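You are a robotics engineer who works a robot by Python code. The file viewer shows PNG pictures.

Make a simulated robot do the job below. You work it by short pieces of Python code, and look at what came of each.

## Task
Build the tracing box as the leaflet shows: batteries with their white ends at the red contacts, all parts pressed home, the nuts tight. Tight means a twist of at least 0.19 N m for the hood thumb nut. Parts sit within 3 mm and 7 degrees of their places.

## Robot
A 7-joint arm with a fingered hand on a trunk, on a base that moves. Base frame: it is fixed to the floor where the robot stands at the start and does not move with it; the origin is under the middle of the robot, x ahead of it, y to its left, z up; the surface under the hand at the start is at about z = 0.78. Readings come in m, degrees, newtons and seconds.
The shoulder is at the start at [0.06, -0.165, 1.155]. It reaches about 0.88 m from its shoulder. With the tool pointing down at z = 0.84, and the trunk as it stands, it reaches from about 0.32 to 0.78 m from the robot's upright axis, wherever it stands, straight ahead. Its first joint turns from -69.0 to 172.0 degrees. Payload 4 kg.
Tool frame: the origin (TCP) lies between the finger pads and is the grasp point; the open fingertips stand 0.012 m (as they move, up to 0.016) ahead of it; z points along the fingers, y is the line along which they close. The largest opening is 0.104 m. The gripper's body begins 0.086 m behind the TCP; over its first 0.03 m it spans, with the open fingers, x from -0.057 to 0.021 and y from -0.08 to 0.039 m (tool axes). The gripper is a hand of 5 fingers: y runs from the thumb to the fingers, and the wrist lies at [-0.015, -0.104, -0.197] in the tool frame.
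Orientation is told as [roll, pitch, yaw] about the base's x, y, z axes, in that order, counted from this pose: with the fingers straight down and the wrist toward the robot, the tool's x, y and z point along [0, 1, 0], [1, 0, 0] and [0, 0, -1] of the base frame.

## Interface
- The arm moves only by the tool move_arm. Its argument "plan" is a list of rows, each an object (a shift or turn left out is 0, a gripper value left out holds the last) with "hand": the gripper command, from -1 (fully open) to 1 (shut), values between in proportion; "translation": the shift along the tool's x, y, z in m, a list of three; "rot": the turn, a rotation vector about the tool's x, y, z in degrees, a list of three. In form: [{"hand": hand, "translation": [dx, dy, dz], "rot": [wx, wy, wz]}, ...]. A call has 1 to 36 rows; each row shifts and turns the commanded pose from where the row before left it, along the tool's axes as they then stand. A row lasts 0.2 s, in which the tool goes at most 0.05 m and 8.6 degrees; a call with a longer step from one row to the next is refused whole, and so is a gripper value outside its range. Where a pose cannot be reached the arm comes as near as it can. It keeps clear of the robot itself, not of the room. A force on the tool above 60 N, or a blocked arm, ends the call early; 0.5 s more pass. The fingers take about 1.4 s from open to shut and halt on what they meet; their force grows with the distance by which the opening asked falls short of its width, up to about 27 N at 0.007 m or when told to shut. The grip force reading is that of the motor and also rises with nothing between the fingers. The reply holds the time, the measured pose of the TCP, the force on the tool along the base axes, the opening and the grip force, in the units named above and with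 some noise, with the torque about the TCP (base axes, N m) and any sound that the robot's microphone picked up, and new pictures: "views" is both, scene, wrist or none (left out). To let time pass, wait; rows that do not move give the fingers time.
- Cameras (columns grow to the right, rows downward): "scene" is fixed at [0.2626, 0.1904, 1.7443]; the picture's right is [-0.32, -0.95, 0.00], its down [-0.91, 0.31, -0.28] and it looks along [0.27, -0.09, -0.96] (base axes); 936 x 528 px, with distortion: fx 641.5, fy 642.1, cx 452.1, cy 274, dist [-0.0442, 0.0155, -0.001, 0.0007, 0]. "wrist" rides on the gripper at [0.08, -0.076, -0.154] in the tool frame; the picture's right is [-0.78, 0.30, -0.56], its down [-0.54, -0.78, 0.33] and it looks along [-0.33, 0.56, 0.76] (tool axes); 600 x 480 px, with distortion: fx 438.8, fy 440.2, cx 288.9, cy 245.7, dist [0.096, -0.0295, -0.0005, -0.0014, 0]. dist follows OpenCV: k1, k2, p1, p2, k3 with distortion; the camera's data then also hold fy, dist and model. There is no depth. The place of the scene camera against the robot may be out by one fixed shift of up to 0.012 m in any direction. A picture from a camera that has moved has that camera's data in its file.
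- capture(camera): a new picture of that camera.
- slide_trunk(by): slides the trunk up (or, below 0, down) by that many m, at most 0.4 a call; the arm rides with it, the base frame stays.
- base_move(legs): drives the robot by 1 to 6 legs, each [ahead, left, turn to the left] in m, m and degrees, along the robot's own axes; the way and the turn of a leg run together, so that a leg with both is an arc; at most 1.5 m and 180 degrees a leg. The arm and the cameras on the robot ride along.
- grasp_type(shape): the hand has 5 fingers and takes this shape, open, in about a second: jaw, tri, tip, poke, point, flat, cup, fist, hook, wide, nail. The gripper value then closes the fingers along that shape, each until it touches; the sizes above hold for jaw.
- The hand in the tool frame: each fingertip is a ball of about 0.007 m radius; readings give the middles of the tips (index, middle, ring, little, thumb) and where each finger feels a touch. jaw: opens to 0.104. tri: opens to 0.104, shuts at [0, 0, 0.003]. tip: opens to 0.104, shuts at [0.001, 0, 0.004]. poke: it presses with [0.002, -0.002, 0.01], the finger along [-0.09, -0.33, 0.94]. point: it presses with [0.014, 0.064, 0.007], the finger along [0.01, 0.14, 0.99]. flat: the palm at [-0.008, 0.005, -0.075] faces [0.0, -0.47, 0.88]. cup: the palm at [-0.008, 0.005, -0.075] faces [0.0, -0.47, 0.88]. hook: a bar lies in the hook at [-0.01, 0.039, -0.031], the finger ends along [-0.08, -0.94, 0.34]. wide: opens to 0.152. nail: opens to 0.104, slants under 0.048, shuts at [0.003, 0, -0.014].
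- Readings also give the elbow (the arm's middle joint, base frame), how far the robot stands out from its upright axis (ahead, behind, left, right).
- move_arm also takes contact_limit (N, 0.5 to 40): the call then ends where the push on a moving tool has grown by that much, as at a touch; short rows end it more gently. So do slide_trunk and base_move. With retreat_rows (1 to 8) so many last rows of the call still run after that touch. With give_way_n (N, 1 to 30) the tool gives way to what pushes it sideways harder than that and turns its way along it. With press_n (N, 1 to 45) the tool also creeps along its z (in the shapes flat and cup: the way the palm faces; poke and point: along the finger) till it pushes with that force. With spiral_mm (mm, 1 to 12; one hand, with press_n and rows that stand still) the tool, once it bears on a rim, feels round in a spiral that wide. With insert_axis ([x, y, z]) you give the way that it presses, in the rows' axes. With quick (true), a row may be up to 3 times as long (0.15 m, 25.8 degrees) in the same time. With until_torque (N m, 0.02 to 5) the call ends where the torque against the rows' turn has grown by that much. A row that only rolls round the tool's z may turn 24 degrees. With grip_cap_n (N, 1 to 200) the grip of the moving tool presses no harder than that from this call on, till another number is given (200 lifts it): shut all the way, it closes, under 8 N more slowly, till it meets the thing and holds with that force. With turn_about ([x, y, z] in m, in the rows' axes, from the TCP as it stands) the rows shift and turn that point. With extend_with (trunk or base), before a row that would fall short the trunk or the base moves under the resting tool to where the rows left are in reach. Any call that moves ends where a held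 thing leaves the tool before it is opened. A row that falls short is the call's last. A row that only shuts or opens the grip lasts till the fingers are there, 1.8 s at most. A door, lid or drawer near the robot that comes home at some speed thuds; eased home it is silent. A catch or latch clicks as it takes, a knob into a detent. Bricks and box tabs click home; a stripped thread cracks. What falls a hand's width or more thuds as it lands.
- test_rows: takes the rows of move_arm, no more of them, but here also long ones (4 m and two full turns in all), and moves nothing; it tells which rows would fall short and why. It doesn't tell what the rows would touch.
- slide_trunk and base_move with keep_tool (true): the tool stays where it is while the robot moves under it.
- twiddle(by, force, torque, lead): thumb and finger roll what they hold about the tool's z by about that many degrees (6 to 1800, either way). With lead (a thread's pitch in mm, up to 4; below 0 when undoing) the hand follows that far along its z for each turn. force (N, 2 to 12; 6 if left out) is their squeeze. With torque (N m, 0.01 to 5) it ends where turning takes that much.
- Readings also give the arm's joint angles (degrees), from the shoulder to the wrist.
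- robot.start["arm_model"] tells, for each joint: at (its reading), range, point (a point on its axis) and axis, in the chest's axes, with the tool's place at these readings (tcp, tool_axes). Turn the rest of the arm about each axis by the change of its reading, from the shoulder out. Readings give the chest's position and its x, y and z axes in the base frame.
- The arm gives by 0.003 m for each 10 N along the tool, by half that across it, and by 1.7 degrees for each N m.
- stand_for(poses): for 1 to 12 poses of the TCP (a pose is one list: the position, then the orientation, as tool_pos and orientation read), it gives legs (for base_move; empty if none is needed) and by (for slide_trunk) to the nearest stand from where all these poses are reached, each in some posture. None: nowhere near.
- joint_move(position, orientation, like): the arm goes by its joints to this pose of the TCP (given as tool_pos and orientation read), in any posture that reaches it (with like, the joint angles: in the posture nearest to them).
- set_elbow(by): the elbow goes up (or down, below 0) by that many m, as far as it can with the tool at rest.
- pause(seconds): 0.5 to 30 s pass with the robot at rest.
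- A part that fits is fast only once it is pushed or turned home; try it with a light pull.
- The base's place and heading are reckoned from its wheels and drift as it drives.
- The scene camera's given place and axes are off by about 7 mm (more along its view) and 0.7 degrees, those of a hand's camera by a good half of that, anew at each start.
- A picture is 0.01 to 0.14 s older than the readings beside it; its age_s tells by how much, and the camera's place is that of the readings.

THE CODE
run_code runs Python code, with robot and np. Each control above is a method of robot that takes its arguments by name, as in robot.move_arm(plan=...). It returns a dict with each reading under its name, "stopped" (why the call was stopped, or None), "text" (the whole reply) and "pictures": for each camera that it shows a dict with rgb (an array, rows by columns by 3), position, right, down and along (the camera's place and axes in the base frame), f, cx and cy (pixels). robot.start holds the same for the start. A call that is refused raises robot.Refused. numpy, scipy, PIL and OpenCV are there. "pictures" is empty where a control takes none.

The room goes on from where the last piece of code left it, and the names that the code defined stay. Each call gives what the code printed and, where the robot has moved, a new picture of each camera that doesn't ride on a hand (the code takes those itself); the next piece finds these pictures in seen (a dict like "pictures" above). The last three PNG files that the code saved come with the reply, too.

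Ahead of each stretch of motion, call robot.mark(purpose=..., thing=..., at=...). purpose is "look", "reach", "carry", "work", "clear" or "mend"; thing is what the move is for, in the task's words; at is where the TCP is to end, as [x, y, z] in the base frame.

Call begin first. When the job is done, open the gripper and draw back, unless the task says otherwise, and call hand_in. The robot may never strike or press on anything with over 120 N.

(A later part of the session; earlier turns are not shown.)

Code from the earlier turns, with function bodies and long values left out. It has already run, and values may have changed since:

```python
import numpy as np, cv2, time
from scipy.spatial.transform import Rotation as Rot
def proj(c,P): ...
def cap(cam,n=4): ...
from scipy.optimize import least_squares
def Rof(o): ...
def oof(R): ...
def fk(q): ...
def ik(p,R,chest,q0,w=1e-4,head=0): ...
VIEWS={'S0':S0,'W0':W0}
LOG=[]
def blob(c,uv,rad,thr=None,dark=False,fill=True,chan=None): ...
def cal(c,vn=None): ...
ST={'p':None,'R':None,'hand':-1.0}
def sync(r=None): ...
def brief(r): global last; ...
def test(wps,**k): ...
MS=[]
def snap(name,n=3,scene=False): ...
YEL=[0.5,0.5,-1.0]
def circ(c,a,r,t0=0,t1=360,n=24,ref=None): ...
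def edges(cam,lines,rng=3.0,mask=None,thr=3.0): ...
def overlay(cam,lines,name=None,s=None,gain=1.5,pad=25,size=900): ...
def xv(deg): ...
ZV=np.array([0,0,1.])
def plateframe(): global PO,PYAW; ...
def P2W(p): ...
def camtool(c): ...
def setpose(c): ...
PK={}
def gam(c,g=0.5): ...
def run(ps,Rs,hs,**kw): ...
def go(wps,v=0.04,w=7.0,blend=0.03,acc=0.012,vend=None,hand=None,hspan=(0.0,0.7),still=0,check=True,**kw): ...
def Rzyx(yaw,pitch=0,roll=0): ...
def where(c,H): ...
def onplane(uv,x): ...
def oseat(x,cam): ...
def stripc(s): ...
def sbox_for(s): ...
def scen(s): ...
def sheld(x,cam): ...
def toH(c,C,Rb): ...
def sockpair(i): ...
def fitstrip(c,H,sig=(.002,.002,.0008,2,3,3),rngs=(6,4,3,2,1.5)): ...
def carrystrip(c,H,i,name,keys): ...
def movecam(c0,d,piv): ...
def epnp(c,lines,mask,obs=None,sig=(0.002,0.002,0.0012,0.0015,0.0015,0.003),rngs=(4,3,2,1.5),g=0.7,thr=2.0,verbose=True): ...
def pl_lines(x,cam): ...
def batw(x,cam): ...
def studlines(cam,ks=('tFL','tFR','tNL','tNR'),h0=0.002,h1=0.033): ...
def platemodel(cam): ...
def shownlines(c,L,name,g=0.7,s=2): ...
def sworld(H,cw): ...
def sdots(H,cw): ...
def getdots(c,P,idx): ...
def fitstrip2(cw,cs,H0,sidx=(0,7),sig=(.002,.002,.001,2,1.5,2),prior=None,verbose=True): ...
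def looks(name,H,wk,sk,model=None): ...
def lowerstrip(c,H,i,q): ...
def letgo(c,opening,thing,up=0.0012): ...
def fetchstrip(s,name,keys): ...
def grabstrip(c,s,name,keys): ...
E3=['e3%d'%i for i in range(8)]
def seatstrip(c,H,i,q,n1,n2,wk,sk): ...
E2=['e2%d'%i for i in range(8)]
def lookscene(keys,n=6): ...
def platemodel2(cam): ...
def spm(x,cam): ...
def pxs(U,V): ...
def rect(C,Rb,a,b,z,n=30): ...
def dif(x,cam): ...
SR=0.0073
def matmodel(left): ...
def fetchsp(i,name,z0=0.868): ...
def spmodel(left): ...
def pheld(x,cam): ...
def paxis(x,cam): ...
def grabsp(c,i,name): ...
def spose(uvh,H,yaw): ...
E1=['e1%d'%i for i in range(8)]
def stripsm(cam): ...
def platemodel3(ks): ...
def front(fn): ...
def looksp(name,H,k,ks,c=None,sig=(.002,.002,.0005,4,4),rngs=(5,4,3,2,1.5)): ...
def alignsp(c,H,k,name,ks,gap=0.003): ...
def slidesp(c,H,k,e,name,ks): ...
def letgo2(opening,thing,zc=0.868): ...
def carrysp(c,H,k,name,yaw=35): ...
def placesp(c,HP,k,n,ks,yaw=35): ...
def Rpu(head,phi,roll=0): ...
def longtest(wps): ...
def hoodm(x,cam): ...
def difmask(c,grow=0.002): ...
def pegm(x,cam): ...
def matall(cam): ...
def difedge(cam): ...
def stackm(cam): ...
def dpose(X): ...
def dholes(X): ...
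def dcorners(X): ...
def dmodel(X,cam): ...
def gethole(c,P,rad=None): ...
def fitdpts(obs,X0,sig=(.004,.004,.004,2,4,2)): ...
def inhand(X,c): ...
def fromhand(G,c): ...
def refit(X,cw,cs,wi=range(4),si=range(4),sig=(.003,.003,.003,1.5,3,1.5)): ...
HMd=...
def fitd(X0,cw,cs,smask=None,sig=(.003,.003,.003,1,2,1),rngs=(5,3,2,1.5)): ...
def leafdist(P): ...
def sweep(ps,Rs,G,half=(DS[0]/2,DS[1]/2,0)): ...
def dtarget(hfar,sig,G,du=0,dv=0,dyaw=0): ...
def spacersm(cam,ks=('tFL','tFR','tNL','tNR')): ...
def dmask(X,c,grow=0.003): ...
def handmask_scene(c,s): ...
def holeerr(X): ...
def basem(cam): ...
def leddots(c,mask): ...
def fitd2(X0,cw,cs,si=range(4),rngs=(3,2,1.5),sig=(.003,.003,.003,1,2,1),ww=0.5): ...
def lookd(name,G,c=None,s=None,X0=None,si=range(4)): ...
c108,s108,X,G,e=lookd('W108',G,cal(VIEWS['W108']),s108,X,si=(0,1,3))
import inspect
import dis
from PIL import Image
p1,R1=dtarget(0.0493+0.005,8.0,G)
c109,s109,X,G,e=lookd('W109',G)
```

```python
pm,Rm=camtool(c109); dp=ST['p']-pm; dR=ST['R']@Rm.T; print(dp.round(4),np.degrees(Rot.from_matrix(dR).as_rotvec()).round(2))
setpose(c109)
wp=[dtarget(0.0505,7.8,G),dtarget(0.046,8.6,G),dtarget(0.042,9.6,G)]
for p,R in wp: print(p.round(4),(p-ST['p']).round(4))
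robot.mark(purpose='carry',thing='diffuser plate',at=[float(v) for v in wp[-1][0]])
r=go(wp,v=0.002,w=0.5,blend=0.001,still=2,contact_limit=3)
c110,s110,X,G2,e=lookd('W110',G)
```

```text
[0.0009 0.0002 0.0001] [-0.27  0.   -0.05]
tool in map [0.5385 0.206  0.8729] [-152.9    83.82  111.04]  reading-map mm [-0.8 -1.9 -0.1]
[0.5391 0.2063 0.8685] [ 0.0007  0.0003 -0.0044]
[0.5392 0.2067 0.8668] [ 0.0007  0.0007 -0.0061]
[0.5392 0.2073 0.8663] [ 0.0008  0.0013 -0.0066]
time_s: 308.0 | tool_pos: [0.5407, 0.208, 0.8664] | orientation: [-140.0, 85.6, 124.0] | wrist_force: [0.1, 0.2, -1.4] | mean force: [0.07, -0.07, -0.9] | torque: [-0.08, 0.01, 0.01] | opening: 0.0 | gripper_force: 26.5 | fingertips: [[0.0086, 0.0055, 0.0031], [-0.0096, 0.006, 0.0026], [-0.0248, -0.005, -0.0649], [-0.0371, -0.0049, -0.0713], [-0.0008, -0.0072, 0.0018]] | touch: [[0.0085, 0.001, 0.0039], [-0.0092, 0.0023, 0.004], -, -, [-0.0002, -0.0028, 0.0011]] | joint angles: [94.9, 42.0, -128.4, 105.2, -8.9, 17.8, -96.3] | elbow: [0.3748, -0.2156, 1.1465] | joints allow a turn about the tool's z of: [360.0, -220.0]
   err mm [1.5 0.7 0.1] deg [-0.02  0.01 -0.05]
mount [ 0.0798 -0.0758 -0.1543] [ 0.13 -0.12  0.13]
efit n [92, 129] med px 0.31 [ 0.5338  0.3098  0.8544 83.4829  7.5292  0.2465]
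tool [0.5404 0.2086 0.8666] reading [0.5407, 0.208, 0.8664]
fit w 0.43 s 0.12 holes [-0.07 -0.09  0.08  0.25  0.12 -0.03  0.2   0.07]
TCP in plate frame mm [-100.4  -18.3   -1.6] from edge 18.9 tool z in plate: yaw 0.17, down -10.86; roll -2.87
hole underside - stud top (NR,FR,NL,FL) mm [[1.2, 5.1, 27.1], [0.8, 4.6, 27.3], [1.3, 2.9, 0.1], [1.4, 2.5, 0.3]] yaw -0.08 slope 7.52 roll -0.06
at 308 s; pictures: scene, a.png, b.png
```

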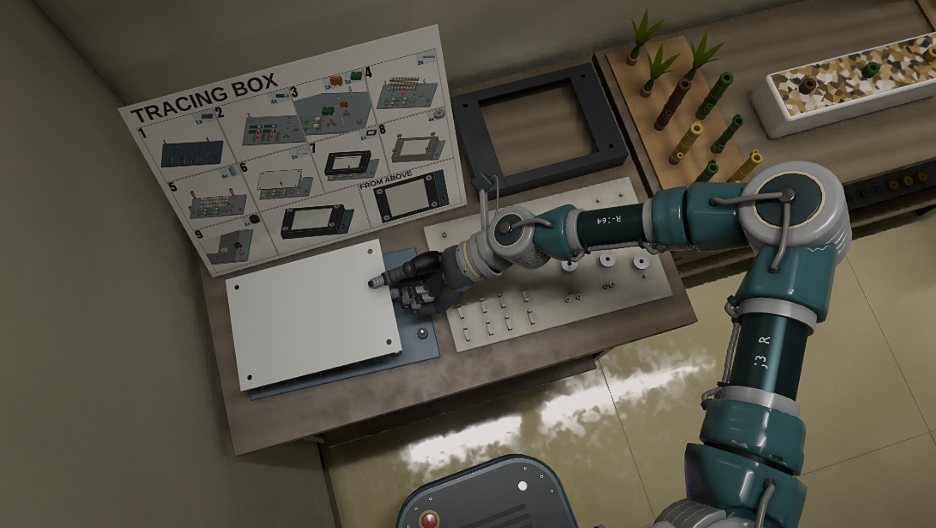

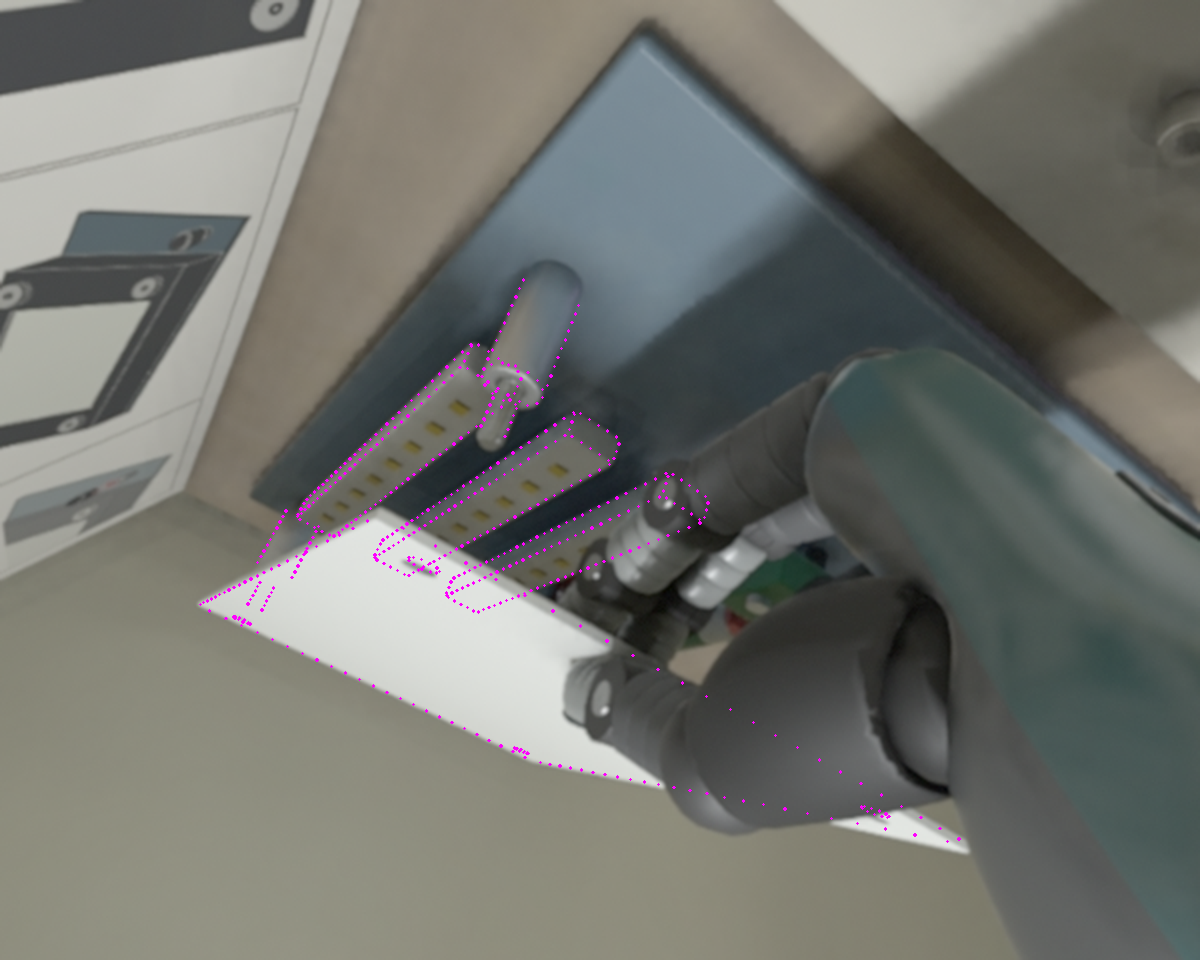

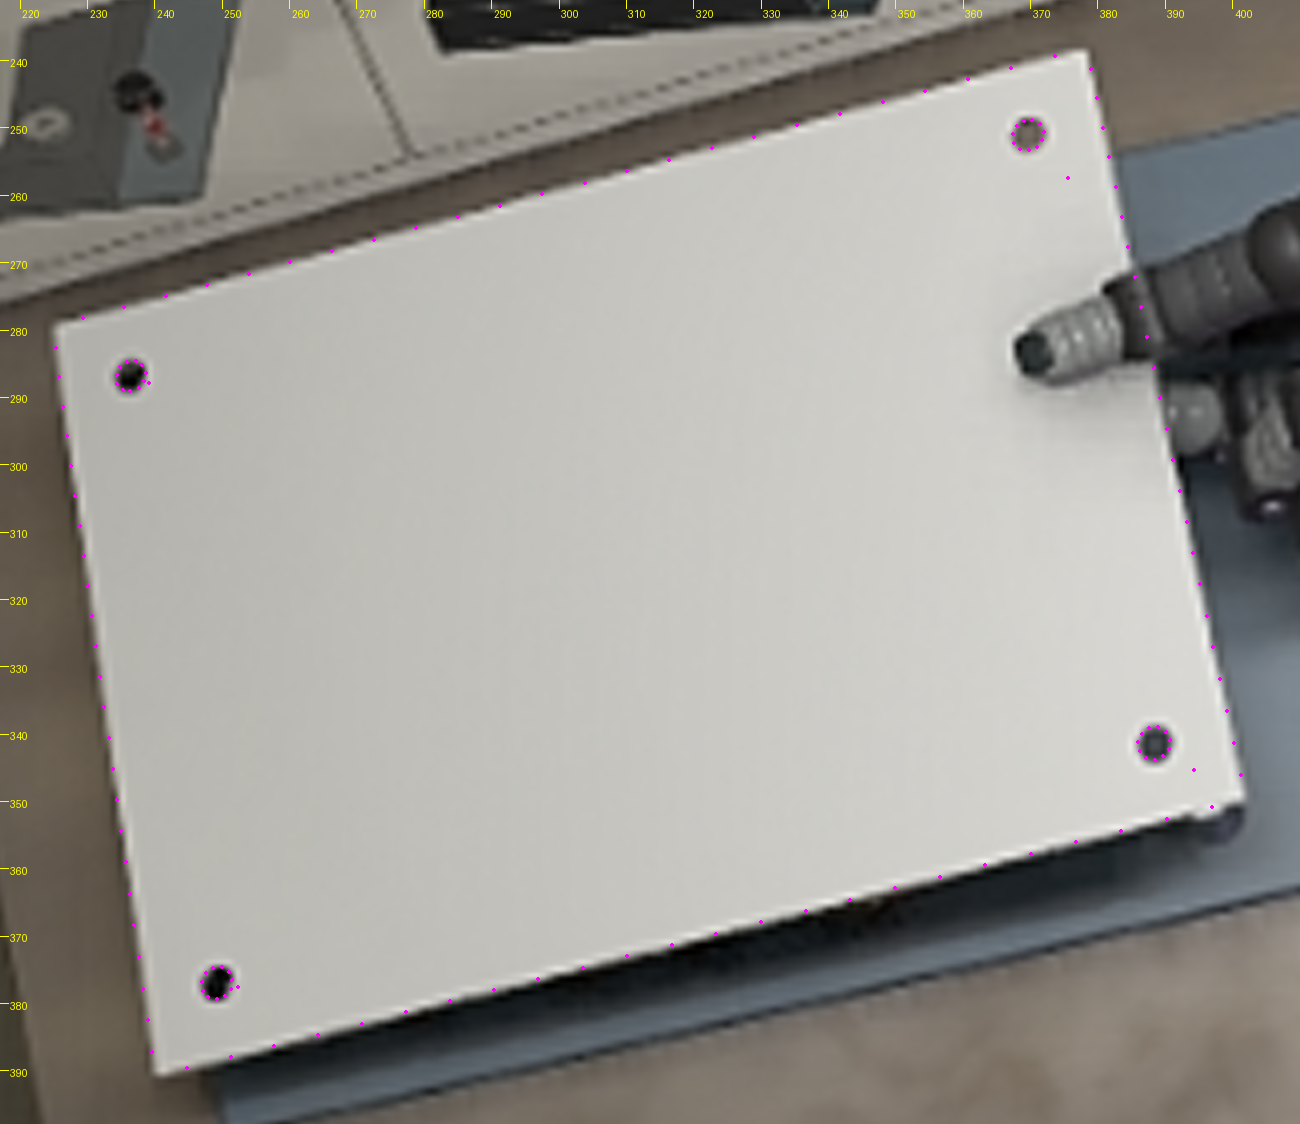

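```python
setpose(c110)
d=Rzyx(PYAW,0,0)@np.array([-0.00135,-0.0028,0]); p1=ST['p']+d
robot.mark(purpose='carry',thing='diffuser plate',at=[float(v) for v in p1])
p0=ST['p'].copy(); R0=ST['R']
r=run([p0+d*t for t in (0.25,0.5,0.75,1,1,1)],[R0]*6,[None]*6,contact_limit=3)
c111,s111,X,G2,e=lookd('W111',G2)
```

```text
tool in map [0.5404 0.2086 0.8666] [-139.23   85.59  124.62]  reading-map mm [ 0.3 -0.6 -0.2]
time_s: 309.4 | tool_pos: [0.5381, 0.2051, 0.8648] | orientation: [-138.8, 85.7, 125.0] | wrist_force: [-0.2, 0.0, -1.1] | mean force: [-0.1, 0.68, -1.3] | torque: [-0.14, -0.06, 0.01] | opening: 0.0 | gripper_force: 27.5 | fingertips: [[0.0086, 0.0055, 0.0031], [-0.0096, 0.006, 0.0026], [-0.0248, -0.005, -0.0649], [-0.0371, -0.0049, -0.0713], [-0.0008, -0.0072, 0.0018]] | touch: [[0.0087, 0.0009, 0.0036], [-0.0082, 0.0018, 0.0052], -, -, [-0.0003, -0.0026, 0.0007]] | joint angles: [95.1, 42.4, -128.7, 105.6, -9.1, 17.8, -96.4] | elbow: [0.3736, -0.2193, 1.1421] | joints allow a turn about the tool's z of: [360.0, -220.0]
   err mm [-0.7 -0.9 -1.8] deg [ 75.11  70.72 -74.2 ]
mount [-0.092  -0.1451  0.0802] [ 73.9   71.48 -74.21]
efit n [100, 129] med px 0.22 [ 0.5317  0.3066  0.8512 83.457   9.7888  0.6122]
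tool [0.5403 0.2041 0.8664] reading [0.5381, 0.2051, 0.8648]
fit w 0.59 s 0.14 holes [-0.1  -0.17 -0.02  0.1  -0.24 -0.01  0.18 -0.02]
TCP in plate frame mm [-101.7  -20.    -2.5] from edge 17.5 tool z in plate: yaw 0.07, down -13.12; roll -2.64
hole underside - stud top (NR,FR,NL,FL) mm [[-0.2, 2.1, 28.4], [-0.5, 1.6, 27.4], [-0.2, -1.2, -6.2], [-0.1, -1.7, -7.2]] yaw -0.04 slope 9.67 roll 0.46
at 309 s; pictures: scene, a.png, b.png
```

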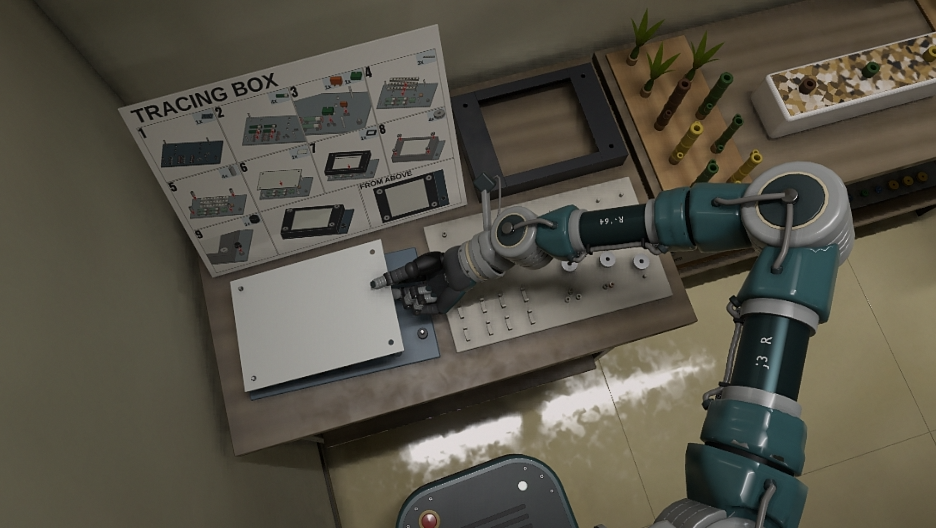

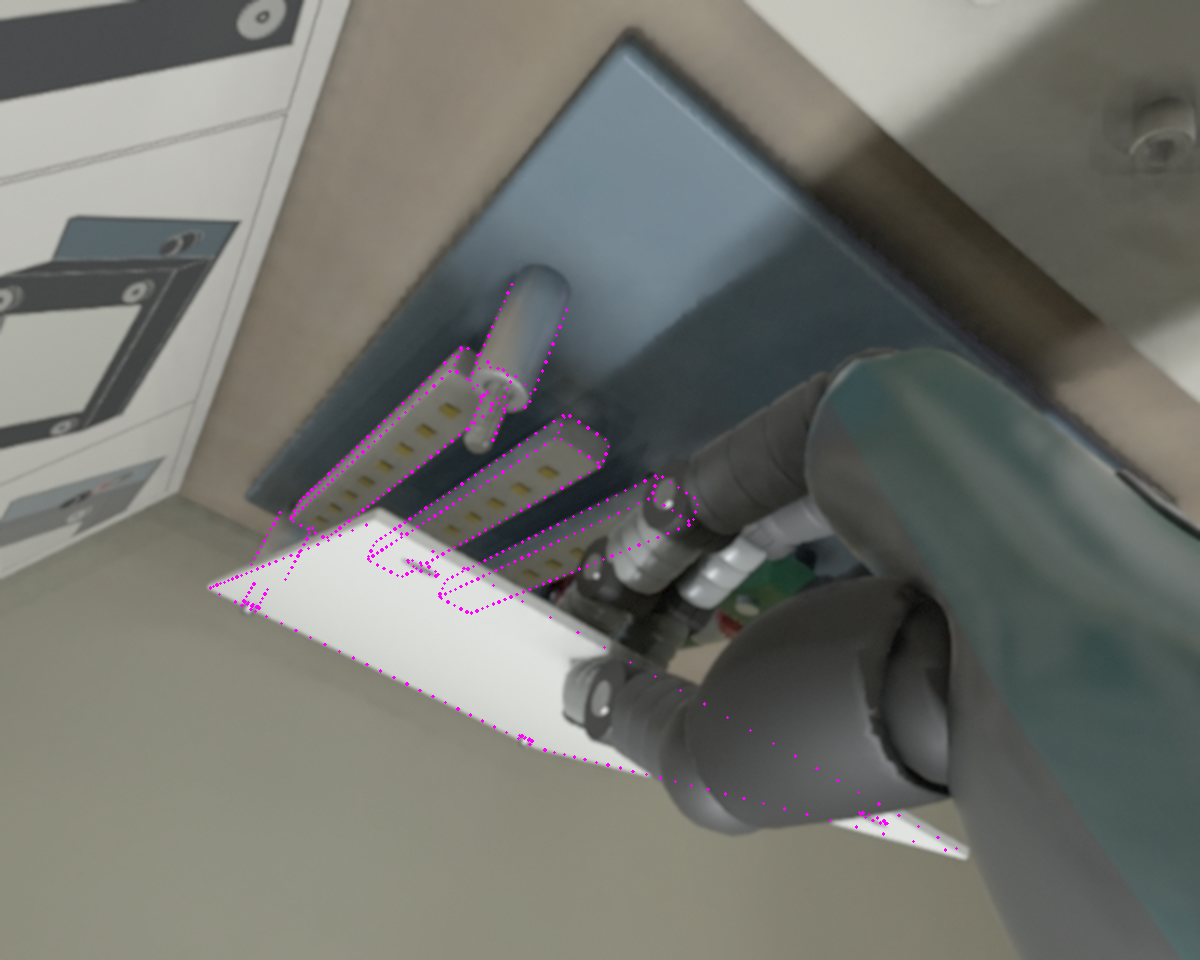

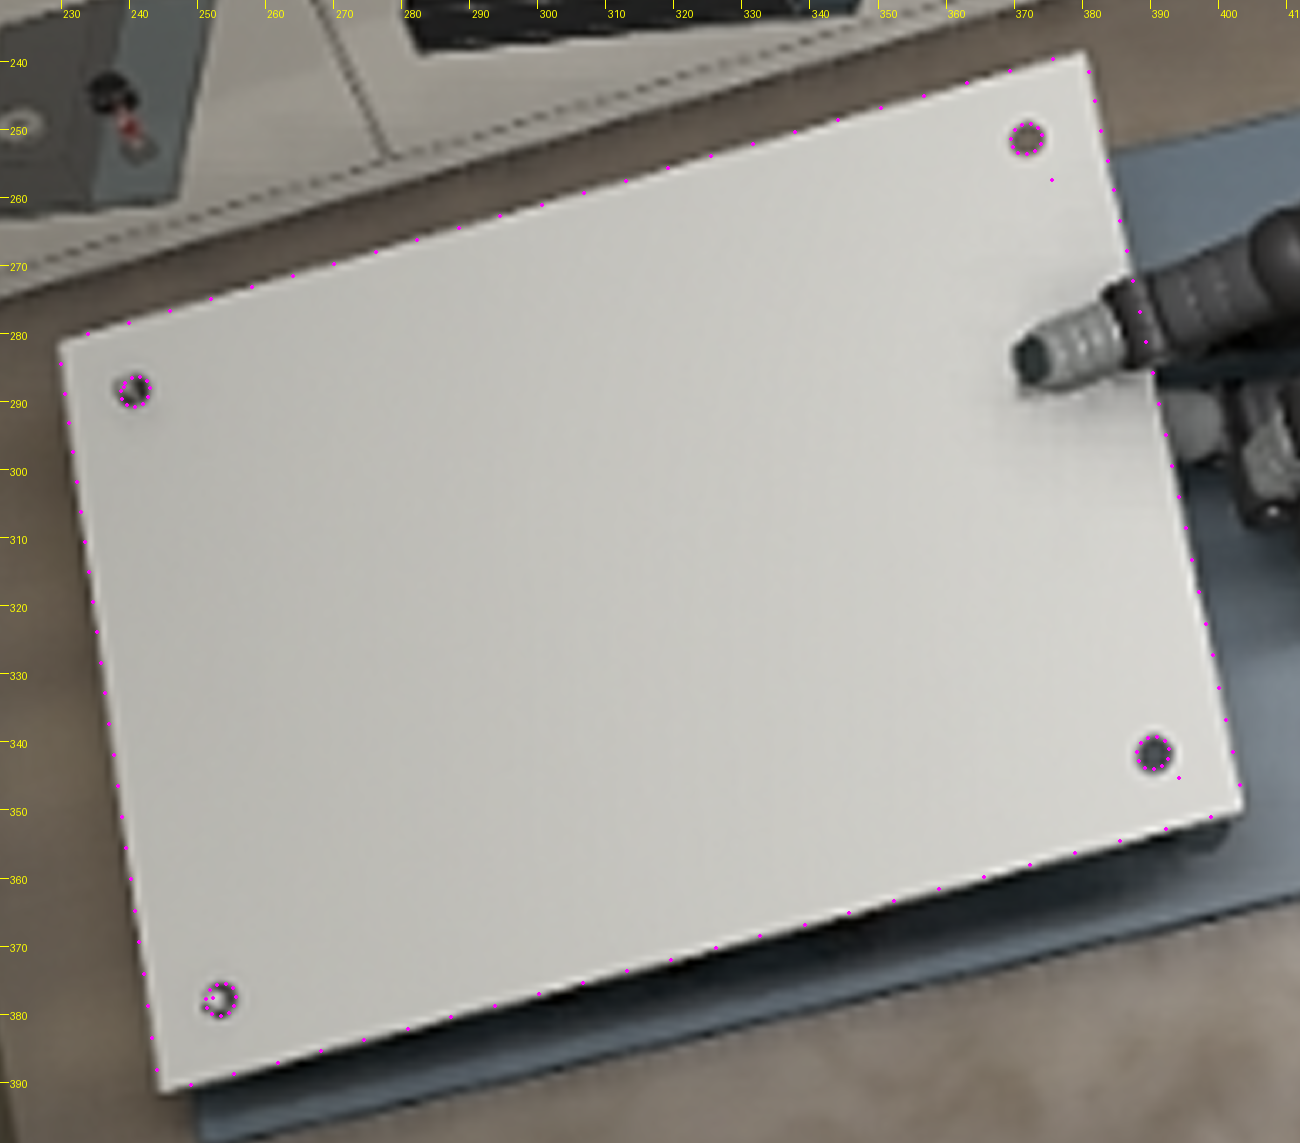

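```python
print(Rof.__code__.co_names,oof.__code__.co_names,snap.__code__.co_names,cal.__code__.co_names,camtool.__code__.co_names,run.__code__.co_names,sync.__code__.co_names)
R0=np.array([[0,1,0],[1,0,0],[0,0,-1.]])
print(Rof(last['orientation']).round(3), ST['R'].round(3))
# globals referenced by helper functions
import types,builtins
used=set()
def names(co):
    s=set()
    for i in dis.get_instructions(co):
        if i.opname=='LOAD_GLOBAL': s.add(i.argval)
    for k in co.co_consts:
        if isinstance(k,types.CodeType): s|=names(k)
    return s
for k,v in list(globals().items()):
    if isinstance(v,types.FunctionType) and v.__globals__ is globals(): used|=names(v.__code__)
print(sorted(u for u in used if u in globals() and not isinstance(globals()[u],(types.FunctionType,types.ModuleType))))
c111,s111,X,G2,e=lookd('W111',G2,X0=X)
```

```text
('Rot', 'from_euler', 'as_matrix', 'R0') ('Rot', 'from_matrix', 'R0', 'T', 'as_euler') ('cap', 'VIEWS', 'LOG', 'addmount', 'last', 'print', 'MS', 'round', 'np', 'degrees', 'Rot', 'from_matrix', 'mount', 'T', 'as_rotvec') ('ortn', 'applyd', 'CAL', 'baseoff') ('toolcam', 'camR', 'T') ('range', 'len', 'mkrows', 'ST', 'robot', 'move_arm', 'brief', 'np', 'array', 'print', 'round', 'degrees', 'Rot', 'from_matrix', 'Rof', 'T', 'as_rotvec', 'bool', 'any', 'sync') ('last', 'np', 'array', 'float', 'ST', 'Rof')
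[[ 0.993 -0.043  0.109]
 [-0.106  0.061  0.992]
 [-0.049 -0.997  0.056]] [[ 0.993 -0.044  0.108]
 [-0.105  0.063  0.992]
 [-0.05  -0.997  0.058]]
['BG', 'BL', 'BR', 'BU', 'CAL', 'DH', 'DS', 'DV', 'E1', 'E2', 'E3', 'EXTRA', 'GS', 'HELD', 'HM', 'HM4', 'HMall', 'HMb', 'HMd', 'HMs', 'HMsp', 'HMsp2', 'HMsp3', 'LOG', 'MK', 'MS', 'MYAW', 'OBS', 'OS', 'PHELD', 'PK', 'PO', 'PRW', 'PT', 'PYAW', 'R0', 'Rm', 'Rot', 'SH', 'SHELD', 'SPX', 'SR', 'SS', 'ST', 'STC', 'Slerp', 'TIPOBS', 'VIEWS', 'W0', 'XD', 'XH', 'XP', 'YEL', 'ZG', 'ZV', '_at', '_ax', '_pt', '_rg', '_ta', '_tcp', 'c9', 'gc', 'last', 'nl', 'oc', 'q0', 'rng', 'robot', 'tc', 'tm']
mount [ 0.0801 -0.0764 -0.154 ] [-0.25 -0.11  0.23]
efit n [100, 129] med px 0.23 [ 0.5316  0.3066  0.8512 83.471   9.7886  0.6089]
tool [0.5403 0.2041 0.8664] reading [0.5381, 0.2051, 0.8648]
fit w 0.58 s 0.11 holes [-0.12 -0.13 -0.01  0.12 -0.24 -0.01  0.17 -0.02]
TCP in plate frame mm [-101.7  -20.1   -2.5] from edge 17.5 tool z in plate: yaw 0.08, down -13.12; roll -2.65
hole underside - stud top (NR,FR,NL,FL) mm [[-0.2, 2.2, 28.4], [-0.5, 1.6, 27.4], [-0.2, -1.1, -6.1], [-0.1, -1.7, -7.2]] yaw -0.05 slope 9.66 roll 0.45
at 309 s; pictures: a.png, b.png
```

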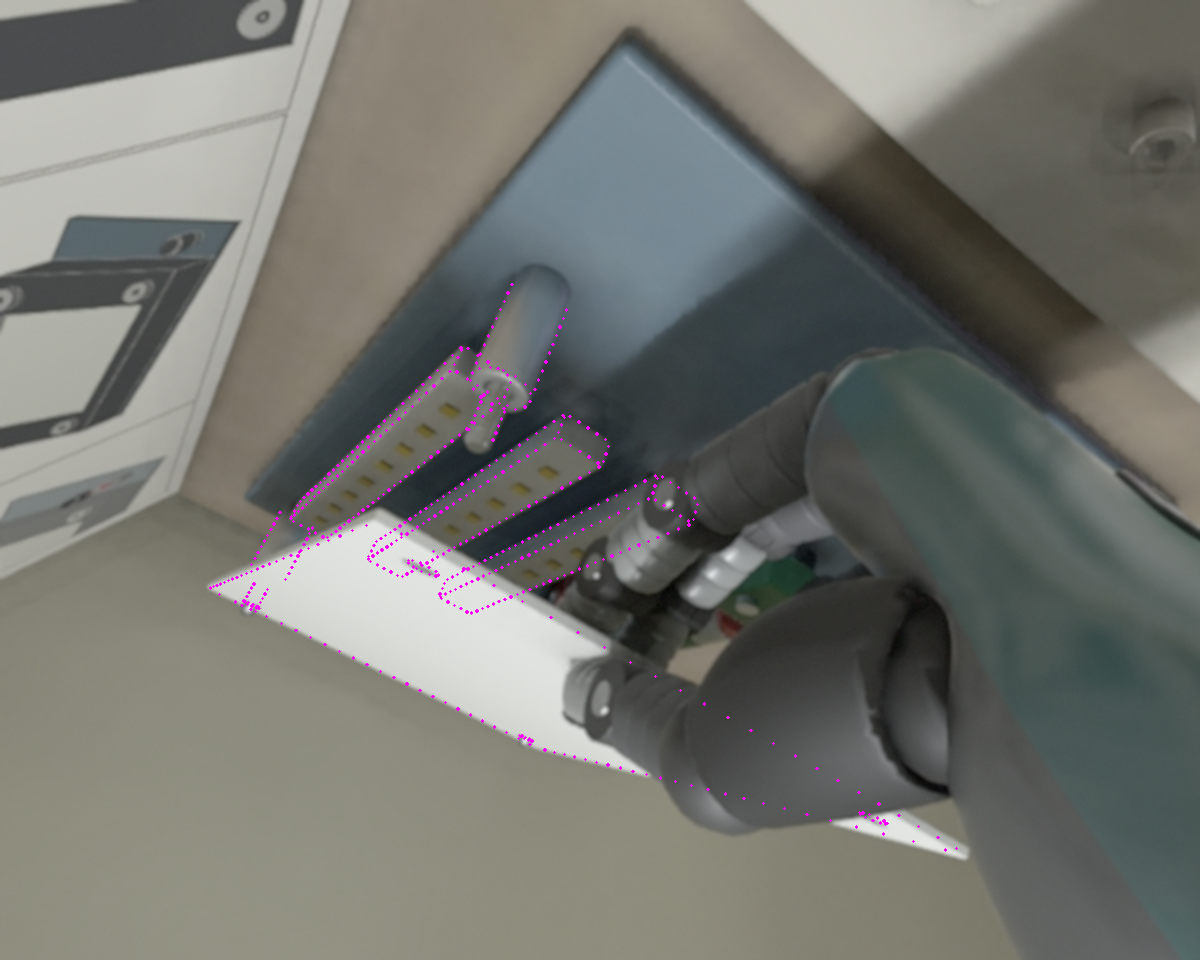

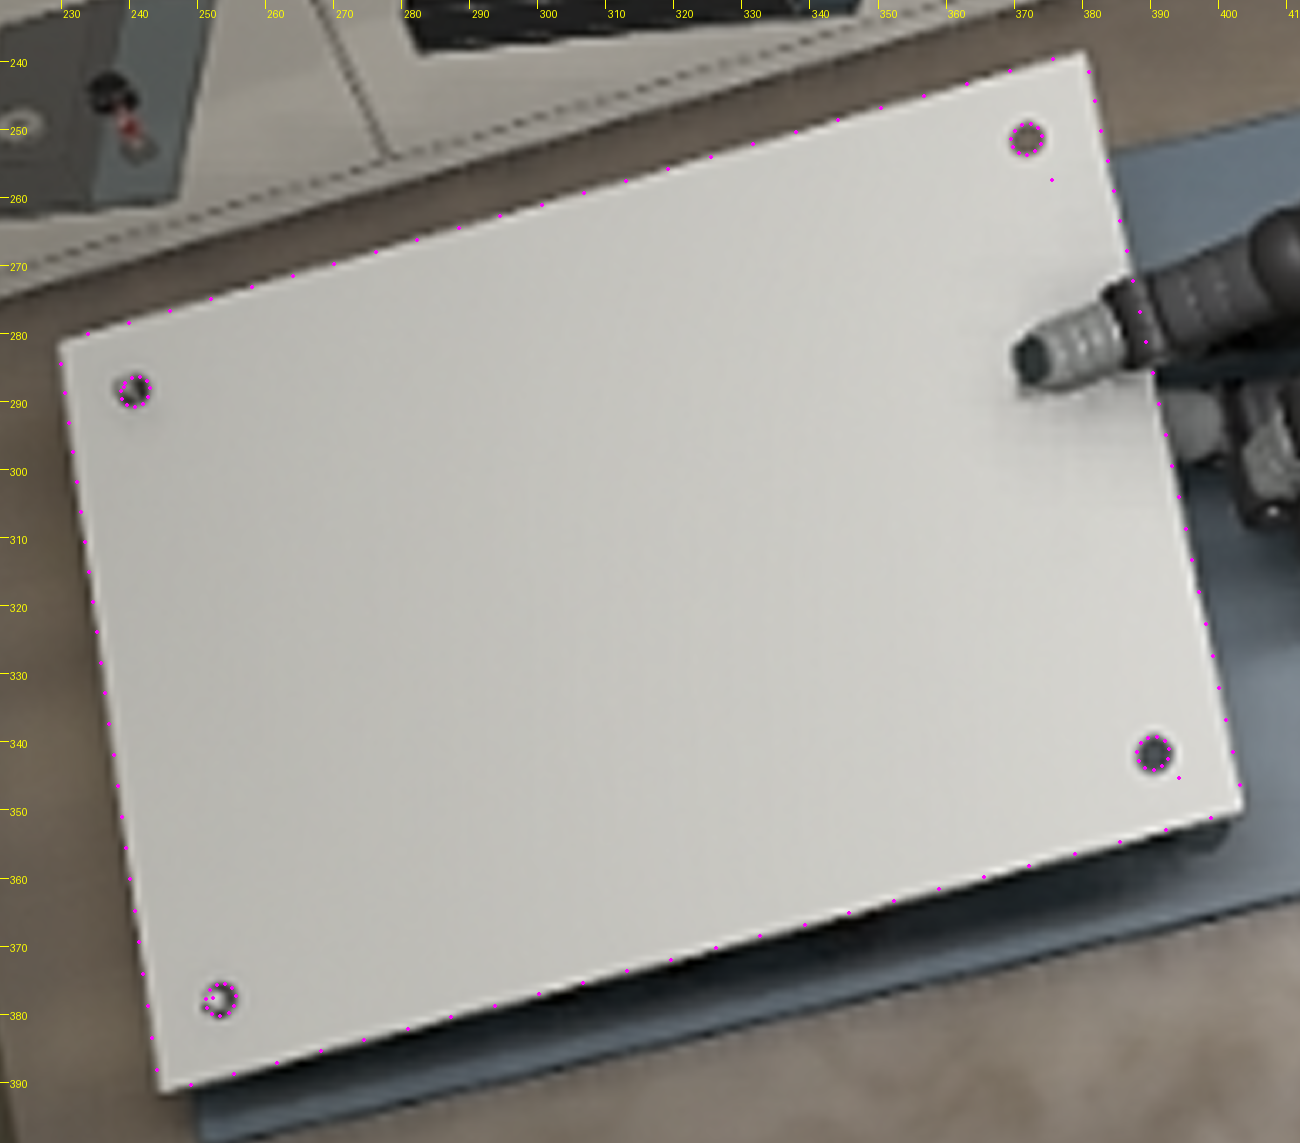

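```python
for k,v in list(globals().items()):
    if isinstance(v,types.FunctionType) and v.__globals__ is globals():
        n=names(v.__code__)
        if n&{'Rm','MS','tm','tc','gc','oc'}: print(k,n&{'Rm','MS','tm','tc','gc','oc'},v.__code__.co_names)
print(len(MS),type(MS[0]),[np.round(m[0],4) for m in MS[-4:]])
print(type(LOG),len(LOG))
```

```text
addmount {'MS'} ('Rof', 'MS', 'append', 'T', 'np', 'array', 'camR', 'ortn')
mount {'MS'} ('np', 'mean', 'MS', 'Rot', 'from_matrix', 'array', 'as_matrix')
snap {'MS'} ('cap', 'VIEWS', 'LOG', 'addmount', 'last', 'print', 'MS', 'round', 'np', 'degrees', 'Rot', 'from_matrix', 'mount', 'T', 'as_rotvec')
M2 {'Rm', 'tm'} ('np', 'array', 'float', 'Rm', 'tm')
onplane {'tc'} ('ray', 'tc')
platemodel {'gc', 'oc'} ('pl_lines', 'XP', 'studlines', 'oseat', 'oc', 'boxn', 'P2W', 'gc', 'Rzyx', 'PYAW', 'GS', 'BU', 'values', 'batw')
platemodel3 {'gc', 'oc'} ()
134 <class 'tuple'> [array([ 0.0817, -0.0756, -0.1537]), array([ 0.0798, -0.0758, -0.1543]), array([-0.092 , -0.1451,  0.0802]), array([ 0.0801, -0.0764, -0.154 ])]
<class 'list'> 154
at 309 s; pictures: none, as the robot has not moved
```

```python
del MS[-2]
c111,s111,X,G2,e=lookd('W111',G2,c=c111,s=s111,X0=X)
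PIN=np.array([0,-0.0008,0.0025])
def pinchpt(X,c):
    p,R=camtool(c); C,Rb=dpose(X); return Rb.T@(p+R@PIN-C)
def phi_of(R): return -np.degrees(np.arcsin(R[2,2]))
def dstep(hfar,sig,phi,lp,Rcur,du=0,dv=0):
    Rb=Rzyx(PYAW+90,sig,0); F=P2W([du,0.103+dv,hfar]); C=F-Rb@[0.103,0,-0.003]
    R=Rot.from_rotvec(-np.radians(phi-phi_of(Rcur))*xv(PYAW)).as_matrix()@Rcur
    return C+Rb@lp-R@PIN,R
setpose(c111); lp=pinchpt(X,c111); print(lp.round(4),phi_of(ST['R']))
wp=[dstep(h,s,f,lp,ST['R'],0,dv) for h,s,f,dv in [(0.038,10.3,-2,-0.001),(0.0332,10.3,1,-0.0008),(0.0332,8.5,8,-0.0006),(0.0332,6.0,17,-0.0005),(0.0332,3,22,-0.0003),(0.0332,0,25,0)]]
for p,R in wp: print(p.round(4),oof(R).round(1),np.round(ik(p,R),1) if 0 else '')
print(test(wp,v=0.003,w=2.5,blend=0.001))
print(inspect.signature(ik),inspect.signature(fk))
```

```text
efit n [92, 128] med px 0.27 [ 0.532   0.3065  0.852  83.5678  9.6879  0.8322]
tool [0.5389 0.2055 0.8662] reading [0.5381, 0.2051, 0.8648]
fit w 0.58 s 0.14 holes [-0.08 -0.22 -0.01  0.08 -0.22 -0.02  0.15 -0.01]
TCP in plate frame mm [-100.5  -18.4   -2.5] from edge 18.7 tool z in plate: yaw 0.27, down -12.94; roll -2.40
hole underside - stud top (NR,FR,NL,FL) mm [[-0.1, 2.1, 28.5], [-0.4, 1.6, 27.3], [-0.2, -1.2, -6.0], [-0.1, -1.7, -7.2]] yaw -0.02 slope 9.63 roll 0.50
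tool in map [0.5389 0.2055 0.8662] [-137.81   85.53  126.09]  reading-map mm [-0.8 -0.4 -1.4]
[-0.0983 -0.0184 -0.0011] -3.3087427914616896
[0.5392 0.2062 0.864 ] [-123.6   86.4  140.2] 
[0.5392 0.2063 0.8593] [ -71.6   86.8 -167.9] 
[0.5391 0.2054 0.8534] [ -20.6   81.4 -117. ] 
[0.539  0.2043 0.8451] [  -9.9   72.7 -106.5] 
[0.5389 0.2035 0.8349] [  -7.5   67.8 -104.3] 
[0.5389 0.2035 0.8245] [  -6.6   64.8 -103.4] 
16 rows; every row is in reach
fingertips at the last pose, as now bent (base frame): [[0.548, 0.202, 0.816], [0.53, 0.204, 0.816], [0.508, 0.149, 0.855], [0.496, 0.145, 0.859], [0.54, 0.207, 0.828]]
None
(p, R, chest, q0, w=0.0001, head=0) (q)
at 309 s; pictures: scene, a.png, b.png
```

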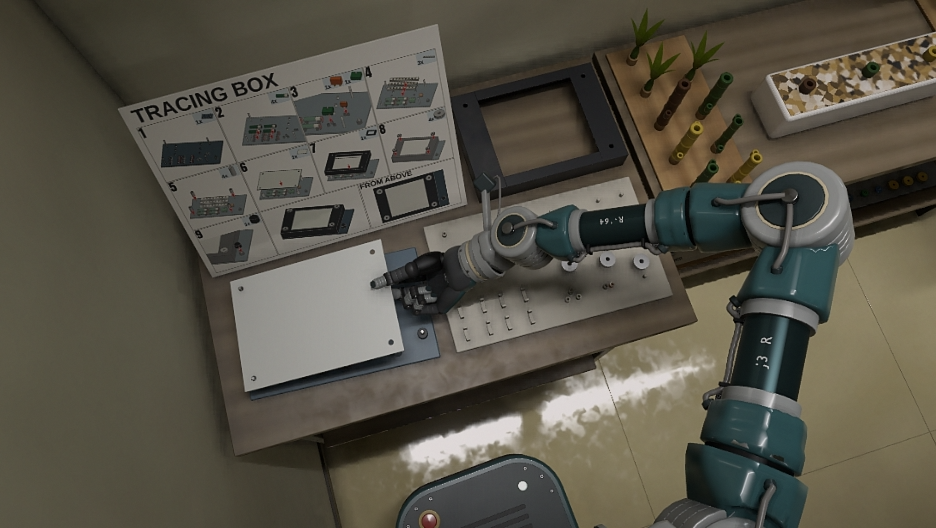

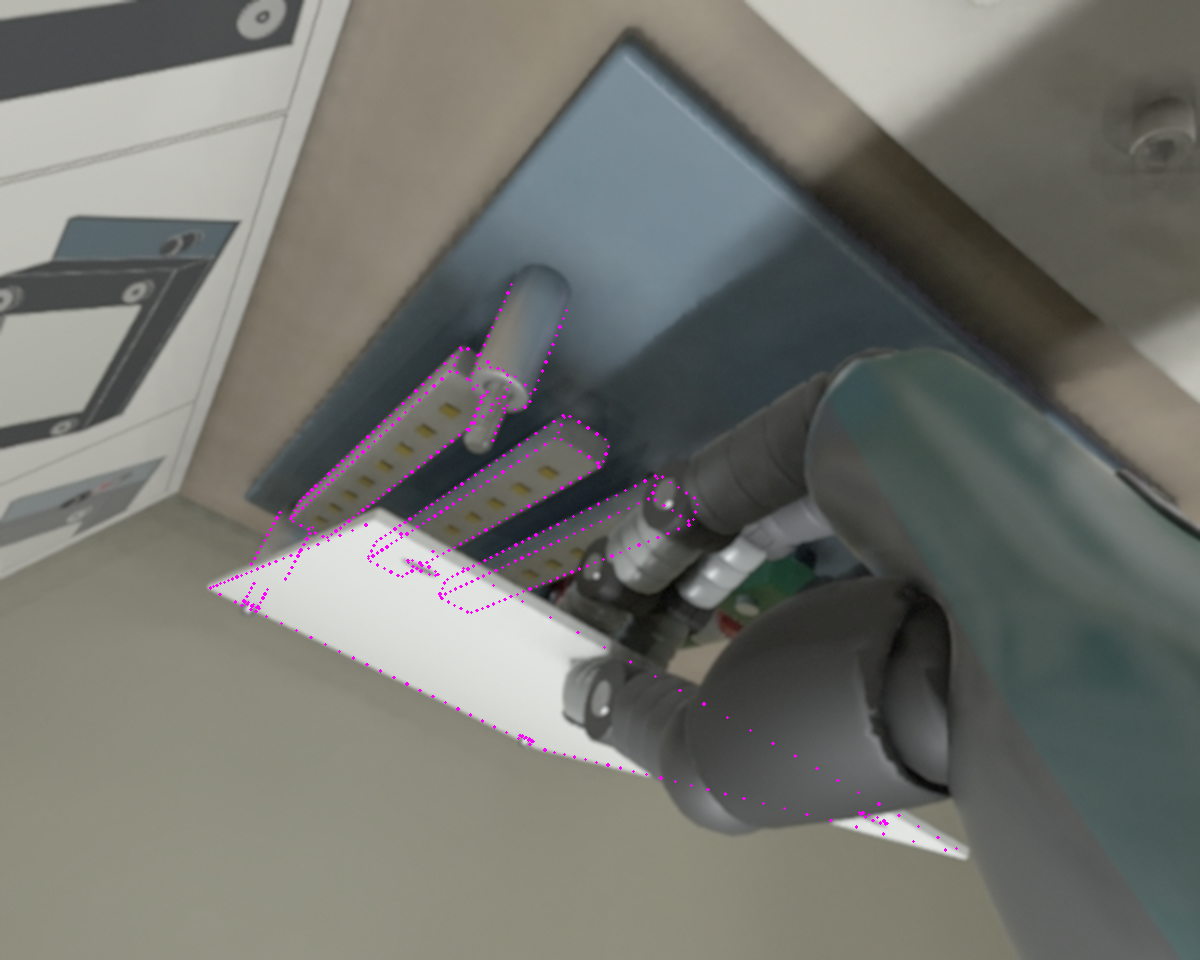

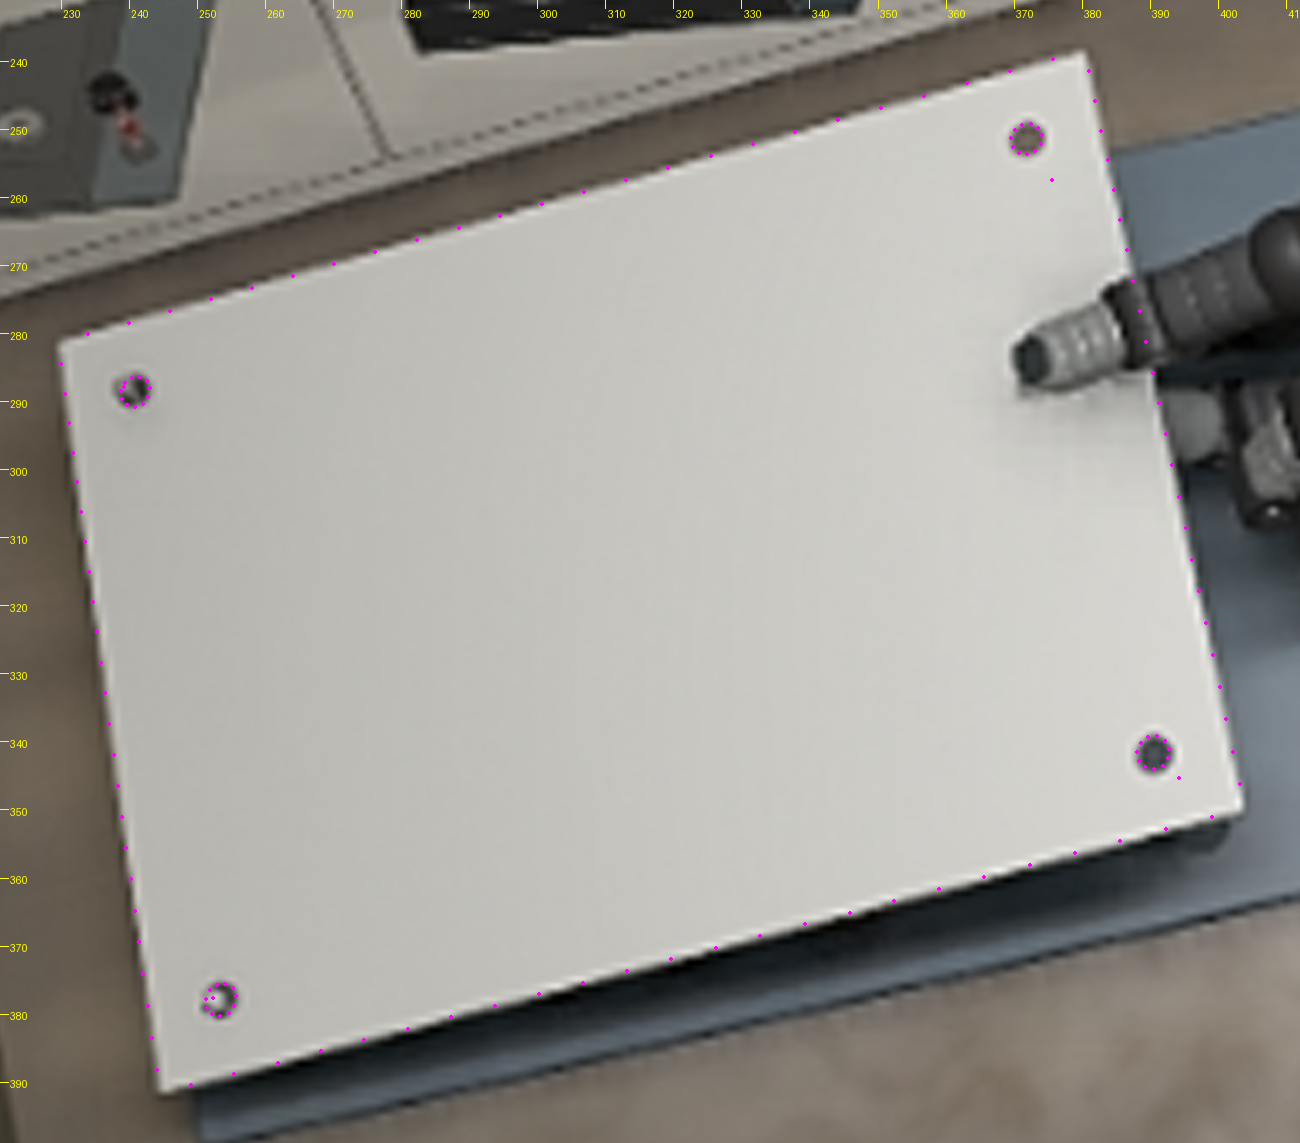

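```python
Rc=ST['R'].copy()
wp=[dstep(h,s,f,lp,Rc,0,dv) for h,s,f,dv in [(0.0332,10.5,1,-0.0008),(0.0332,8.8,10,-0.0006),(0.0332,6.2,21,-0.0005)]]
robot.mark(purpose='carry',thing='diffuser plate',at=[float(v) for v in wp[-1][0]])
r=go(wp,v=0.003,w=2.2,blend=0.001,still=2,contact_limit=4,grip_cap_n=10)
print(r['stopped'])
c112=cal(snap('W112',4)); s112=cal(cap('scene',6))
Rb=Rzyx(PYAW+90,6.2,0); X=np.r_[P2W([0,0.1025,0.0332])-Rb@[0.103,0,-0.003],PYAW+90,6.2,0]
shownlines(c112,basem(c112)+dmodel(X,c112),'a.png',0.6)
overlay(gam(s112,0.9),dmodel(X,s112)+[np.array([P2W([*PK[k][:2],0.0493]) for k in('tNR','tFR','tNL','tFL')])],'b.png',gain=1.2,size=1300,pad=8)
```

```text
time_s: 312.4 | tool_pos: [0.5389, 0.2043, 0.8434] | orientation: [-6.7, 68.8, -103.5] | wrist_force: [-0.3, 0.2, -1.8] | mean force: [0.29, -0.1, -1.19] | torque: [0.04, 0.0, -0.02] | opening: 0.0009 | gripper_force: 9.7 | fingertips: [[0.0087, 0.0061, 0.0038], [-0.0104, 0.0073, 0.0043], [-0.0248, -0.005, -0.0649], [-0.0371, -0.0049, -0.0713], [0.0003, -0.0057, 0.0022]] | touch: [[0.0086, 0.0018, 0.0028], [-0.0105, 0.0036, 0.0032], -, -, [0.0, -0.001, 0.0033]] | joint angles: [115.1, 23.2, -146.8, 107.7, -30.4, 15.3, -57.1] | elbow: [0.4038, -0.1269, 1.2529] | joints allow a turn about the tool's z of: [290.0, 0.0]
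   err mm [-0.1 -0.  -2.6] deg [-0.1  -0.43  0.03]
None
mount [ 0.0807 -0.0772 -0.1548] [-0.    0.02  0.05]
at 313 s; pictures: scene, a.png, b.png
```

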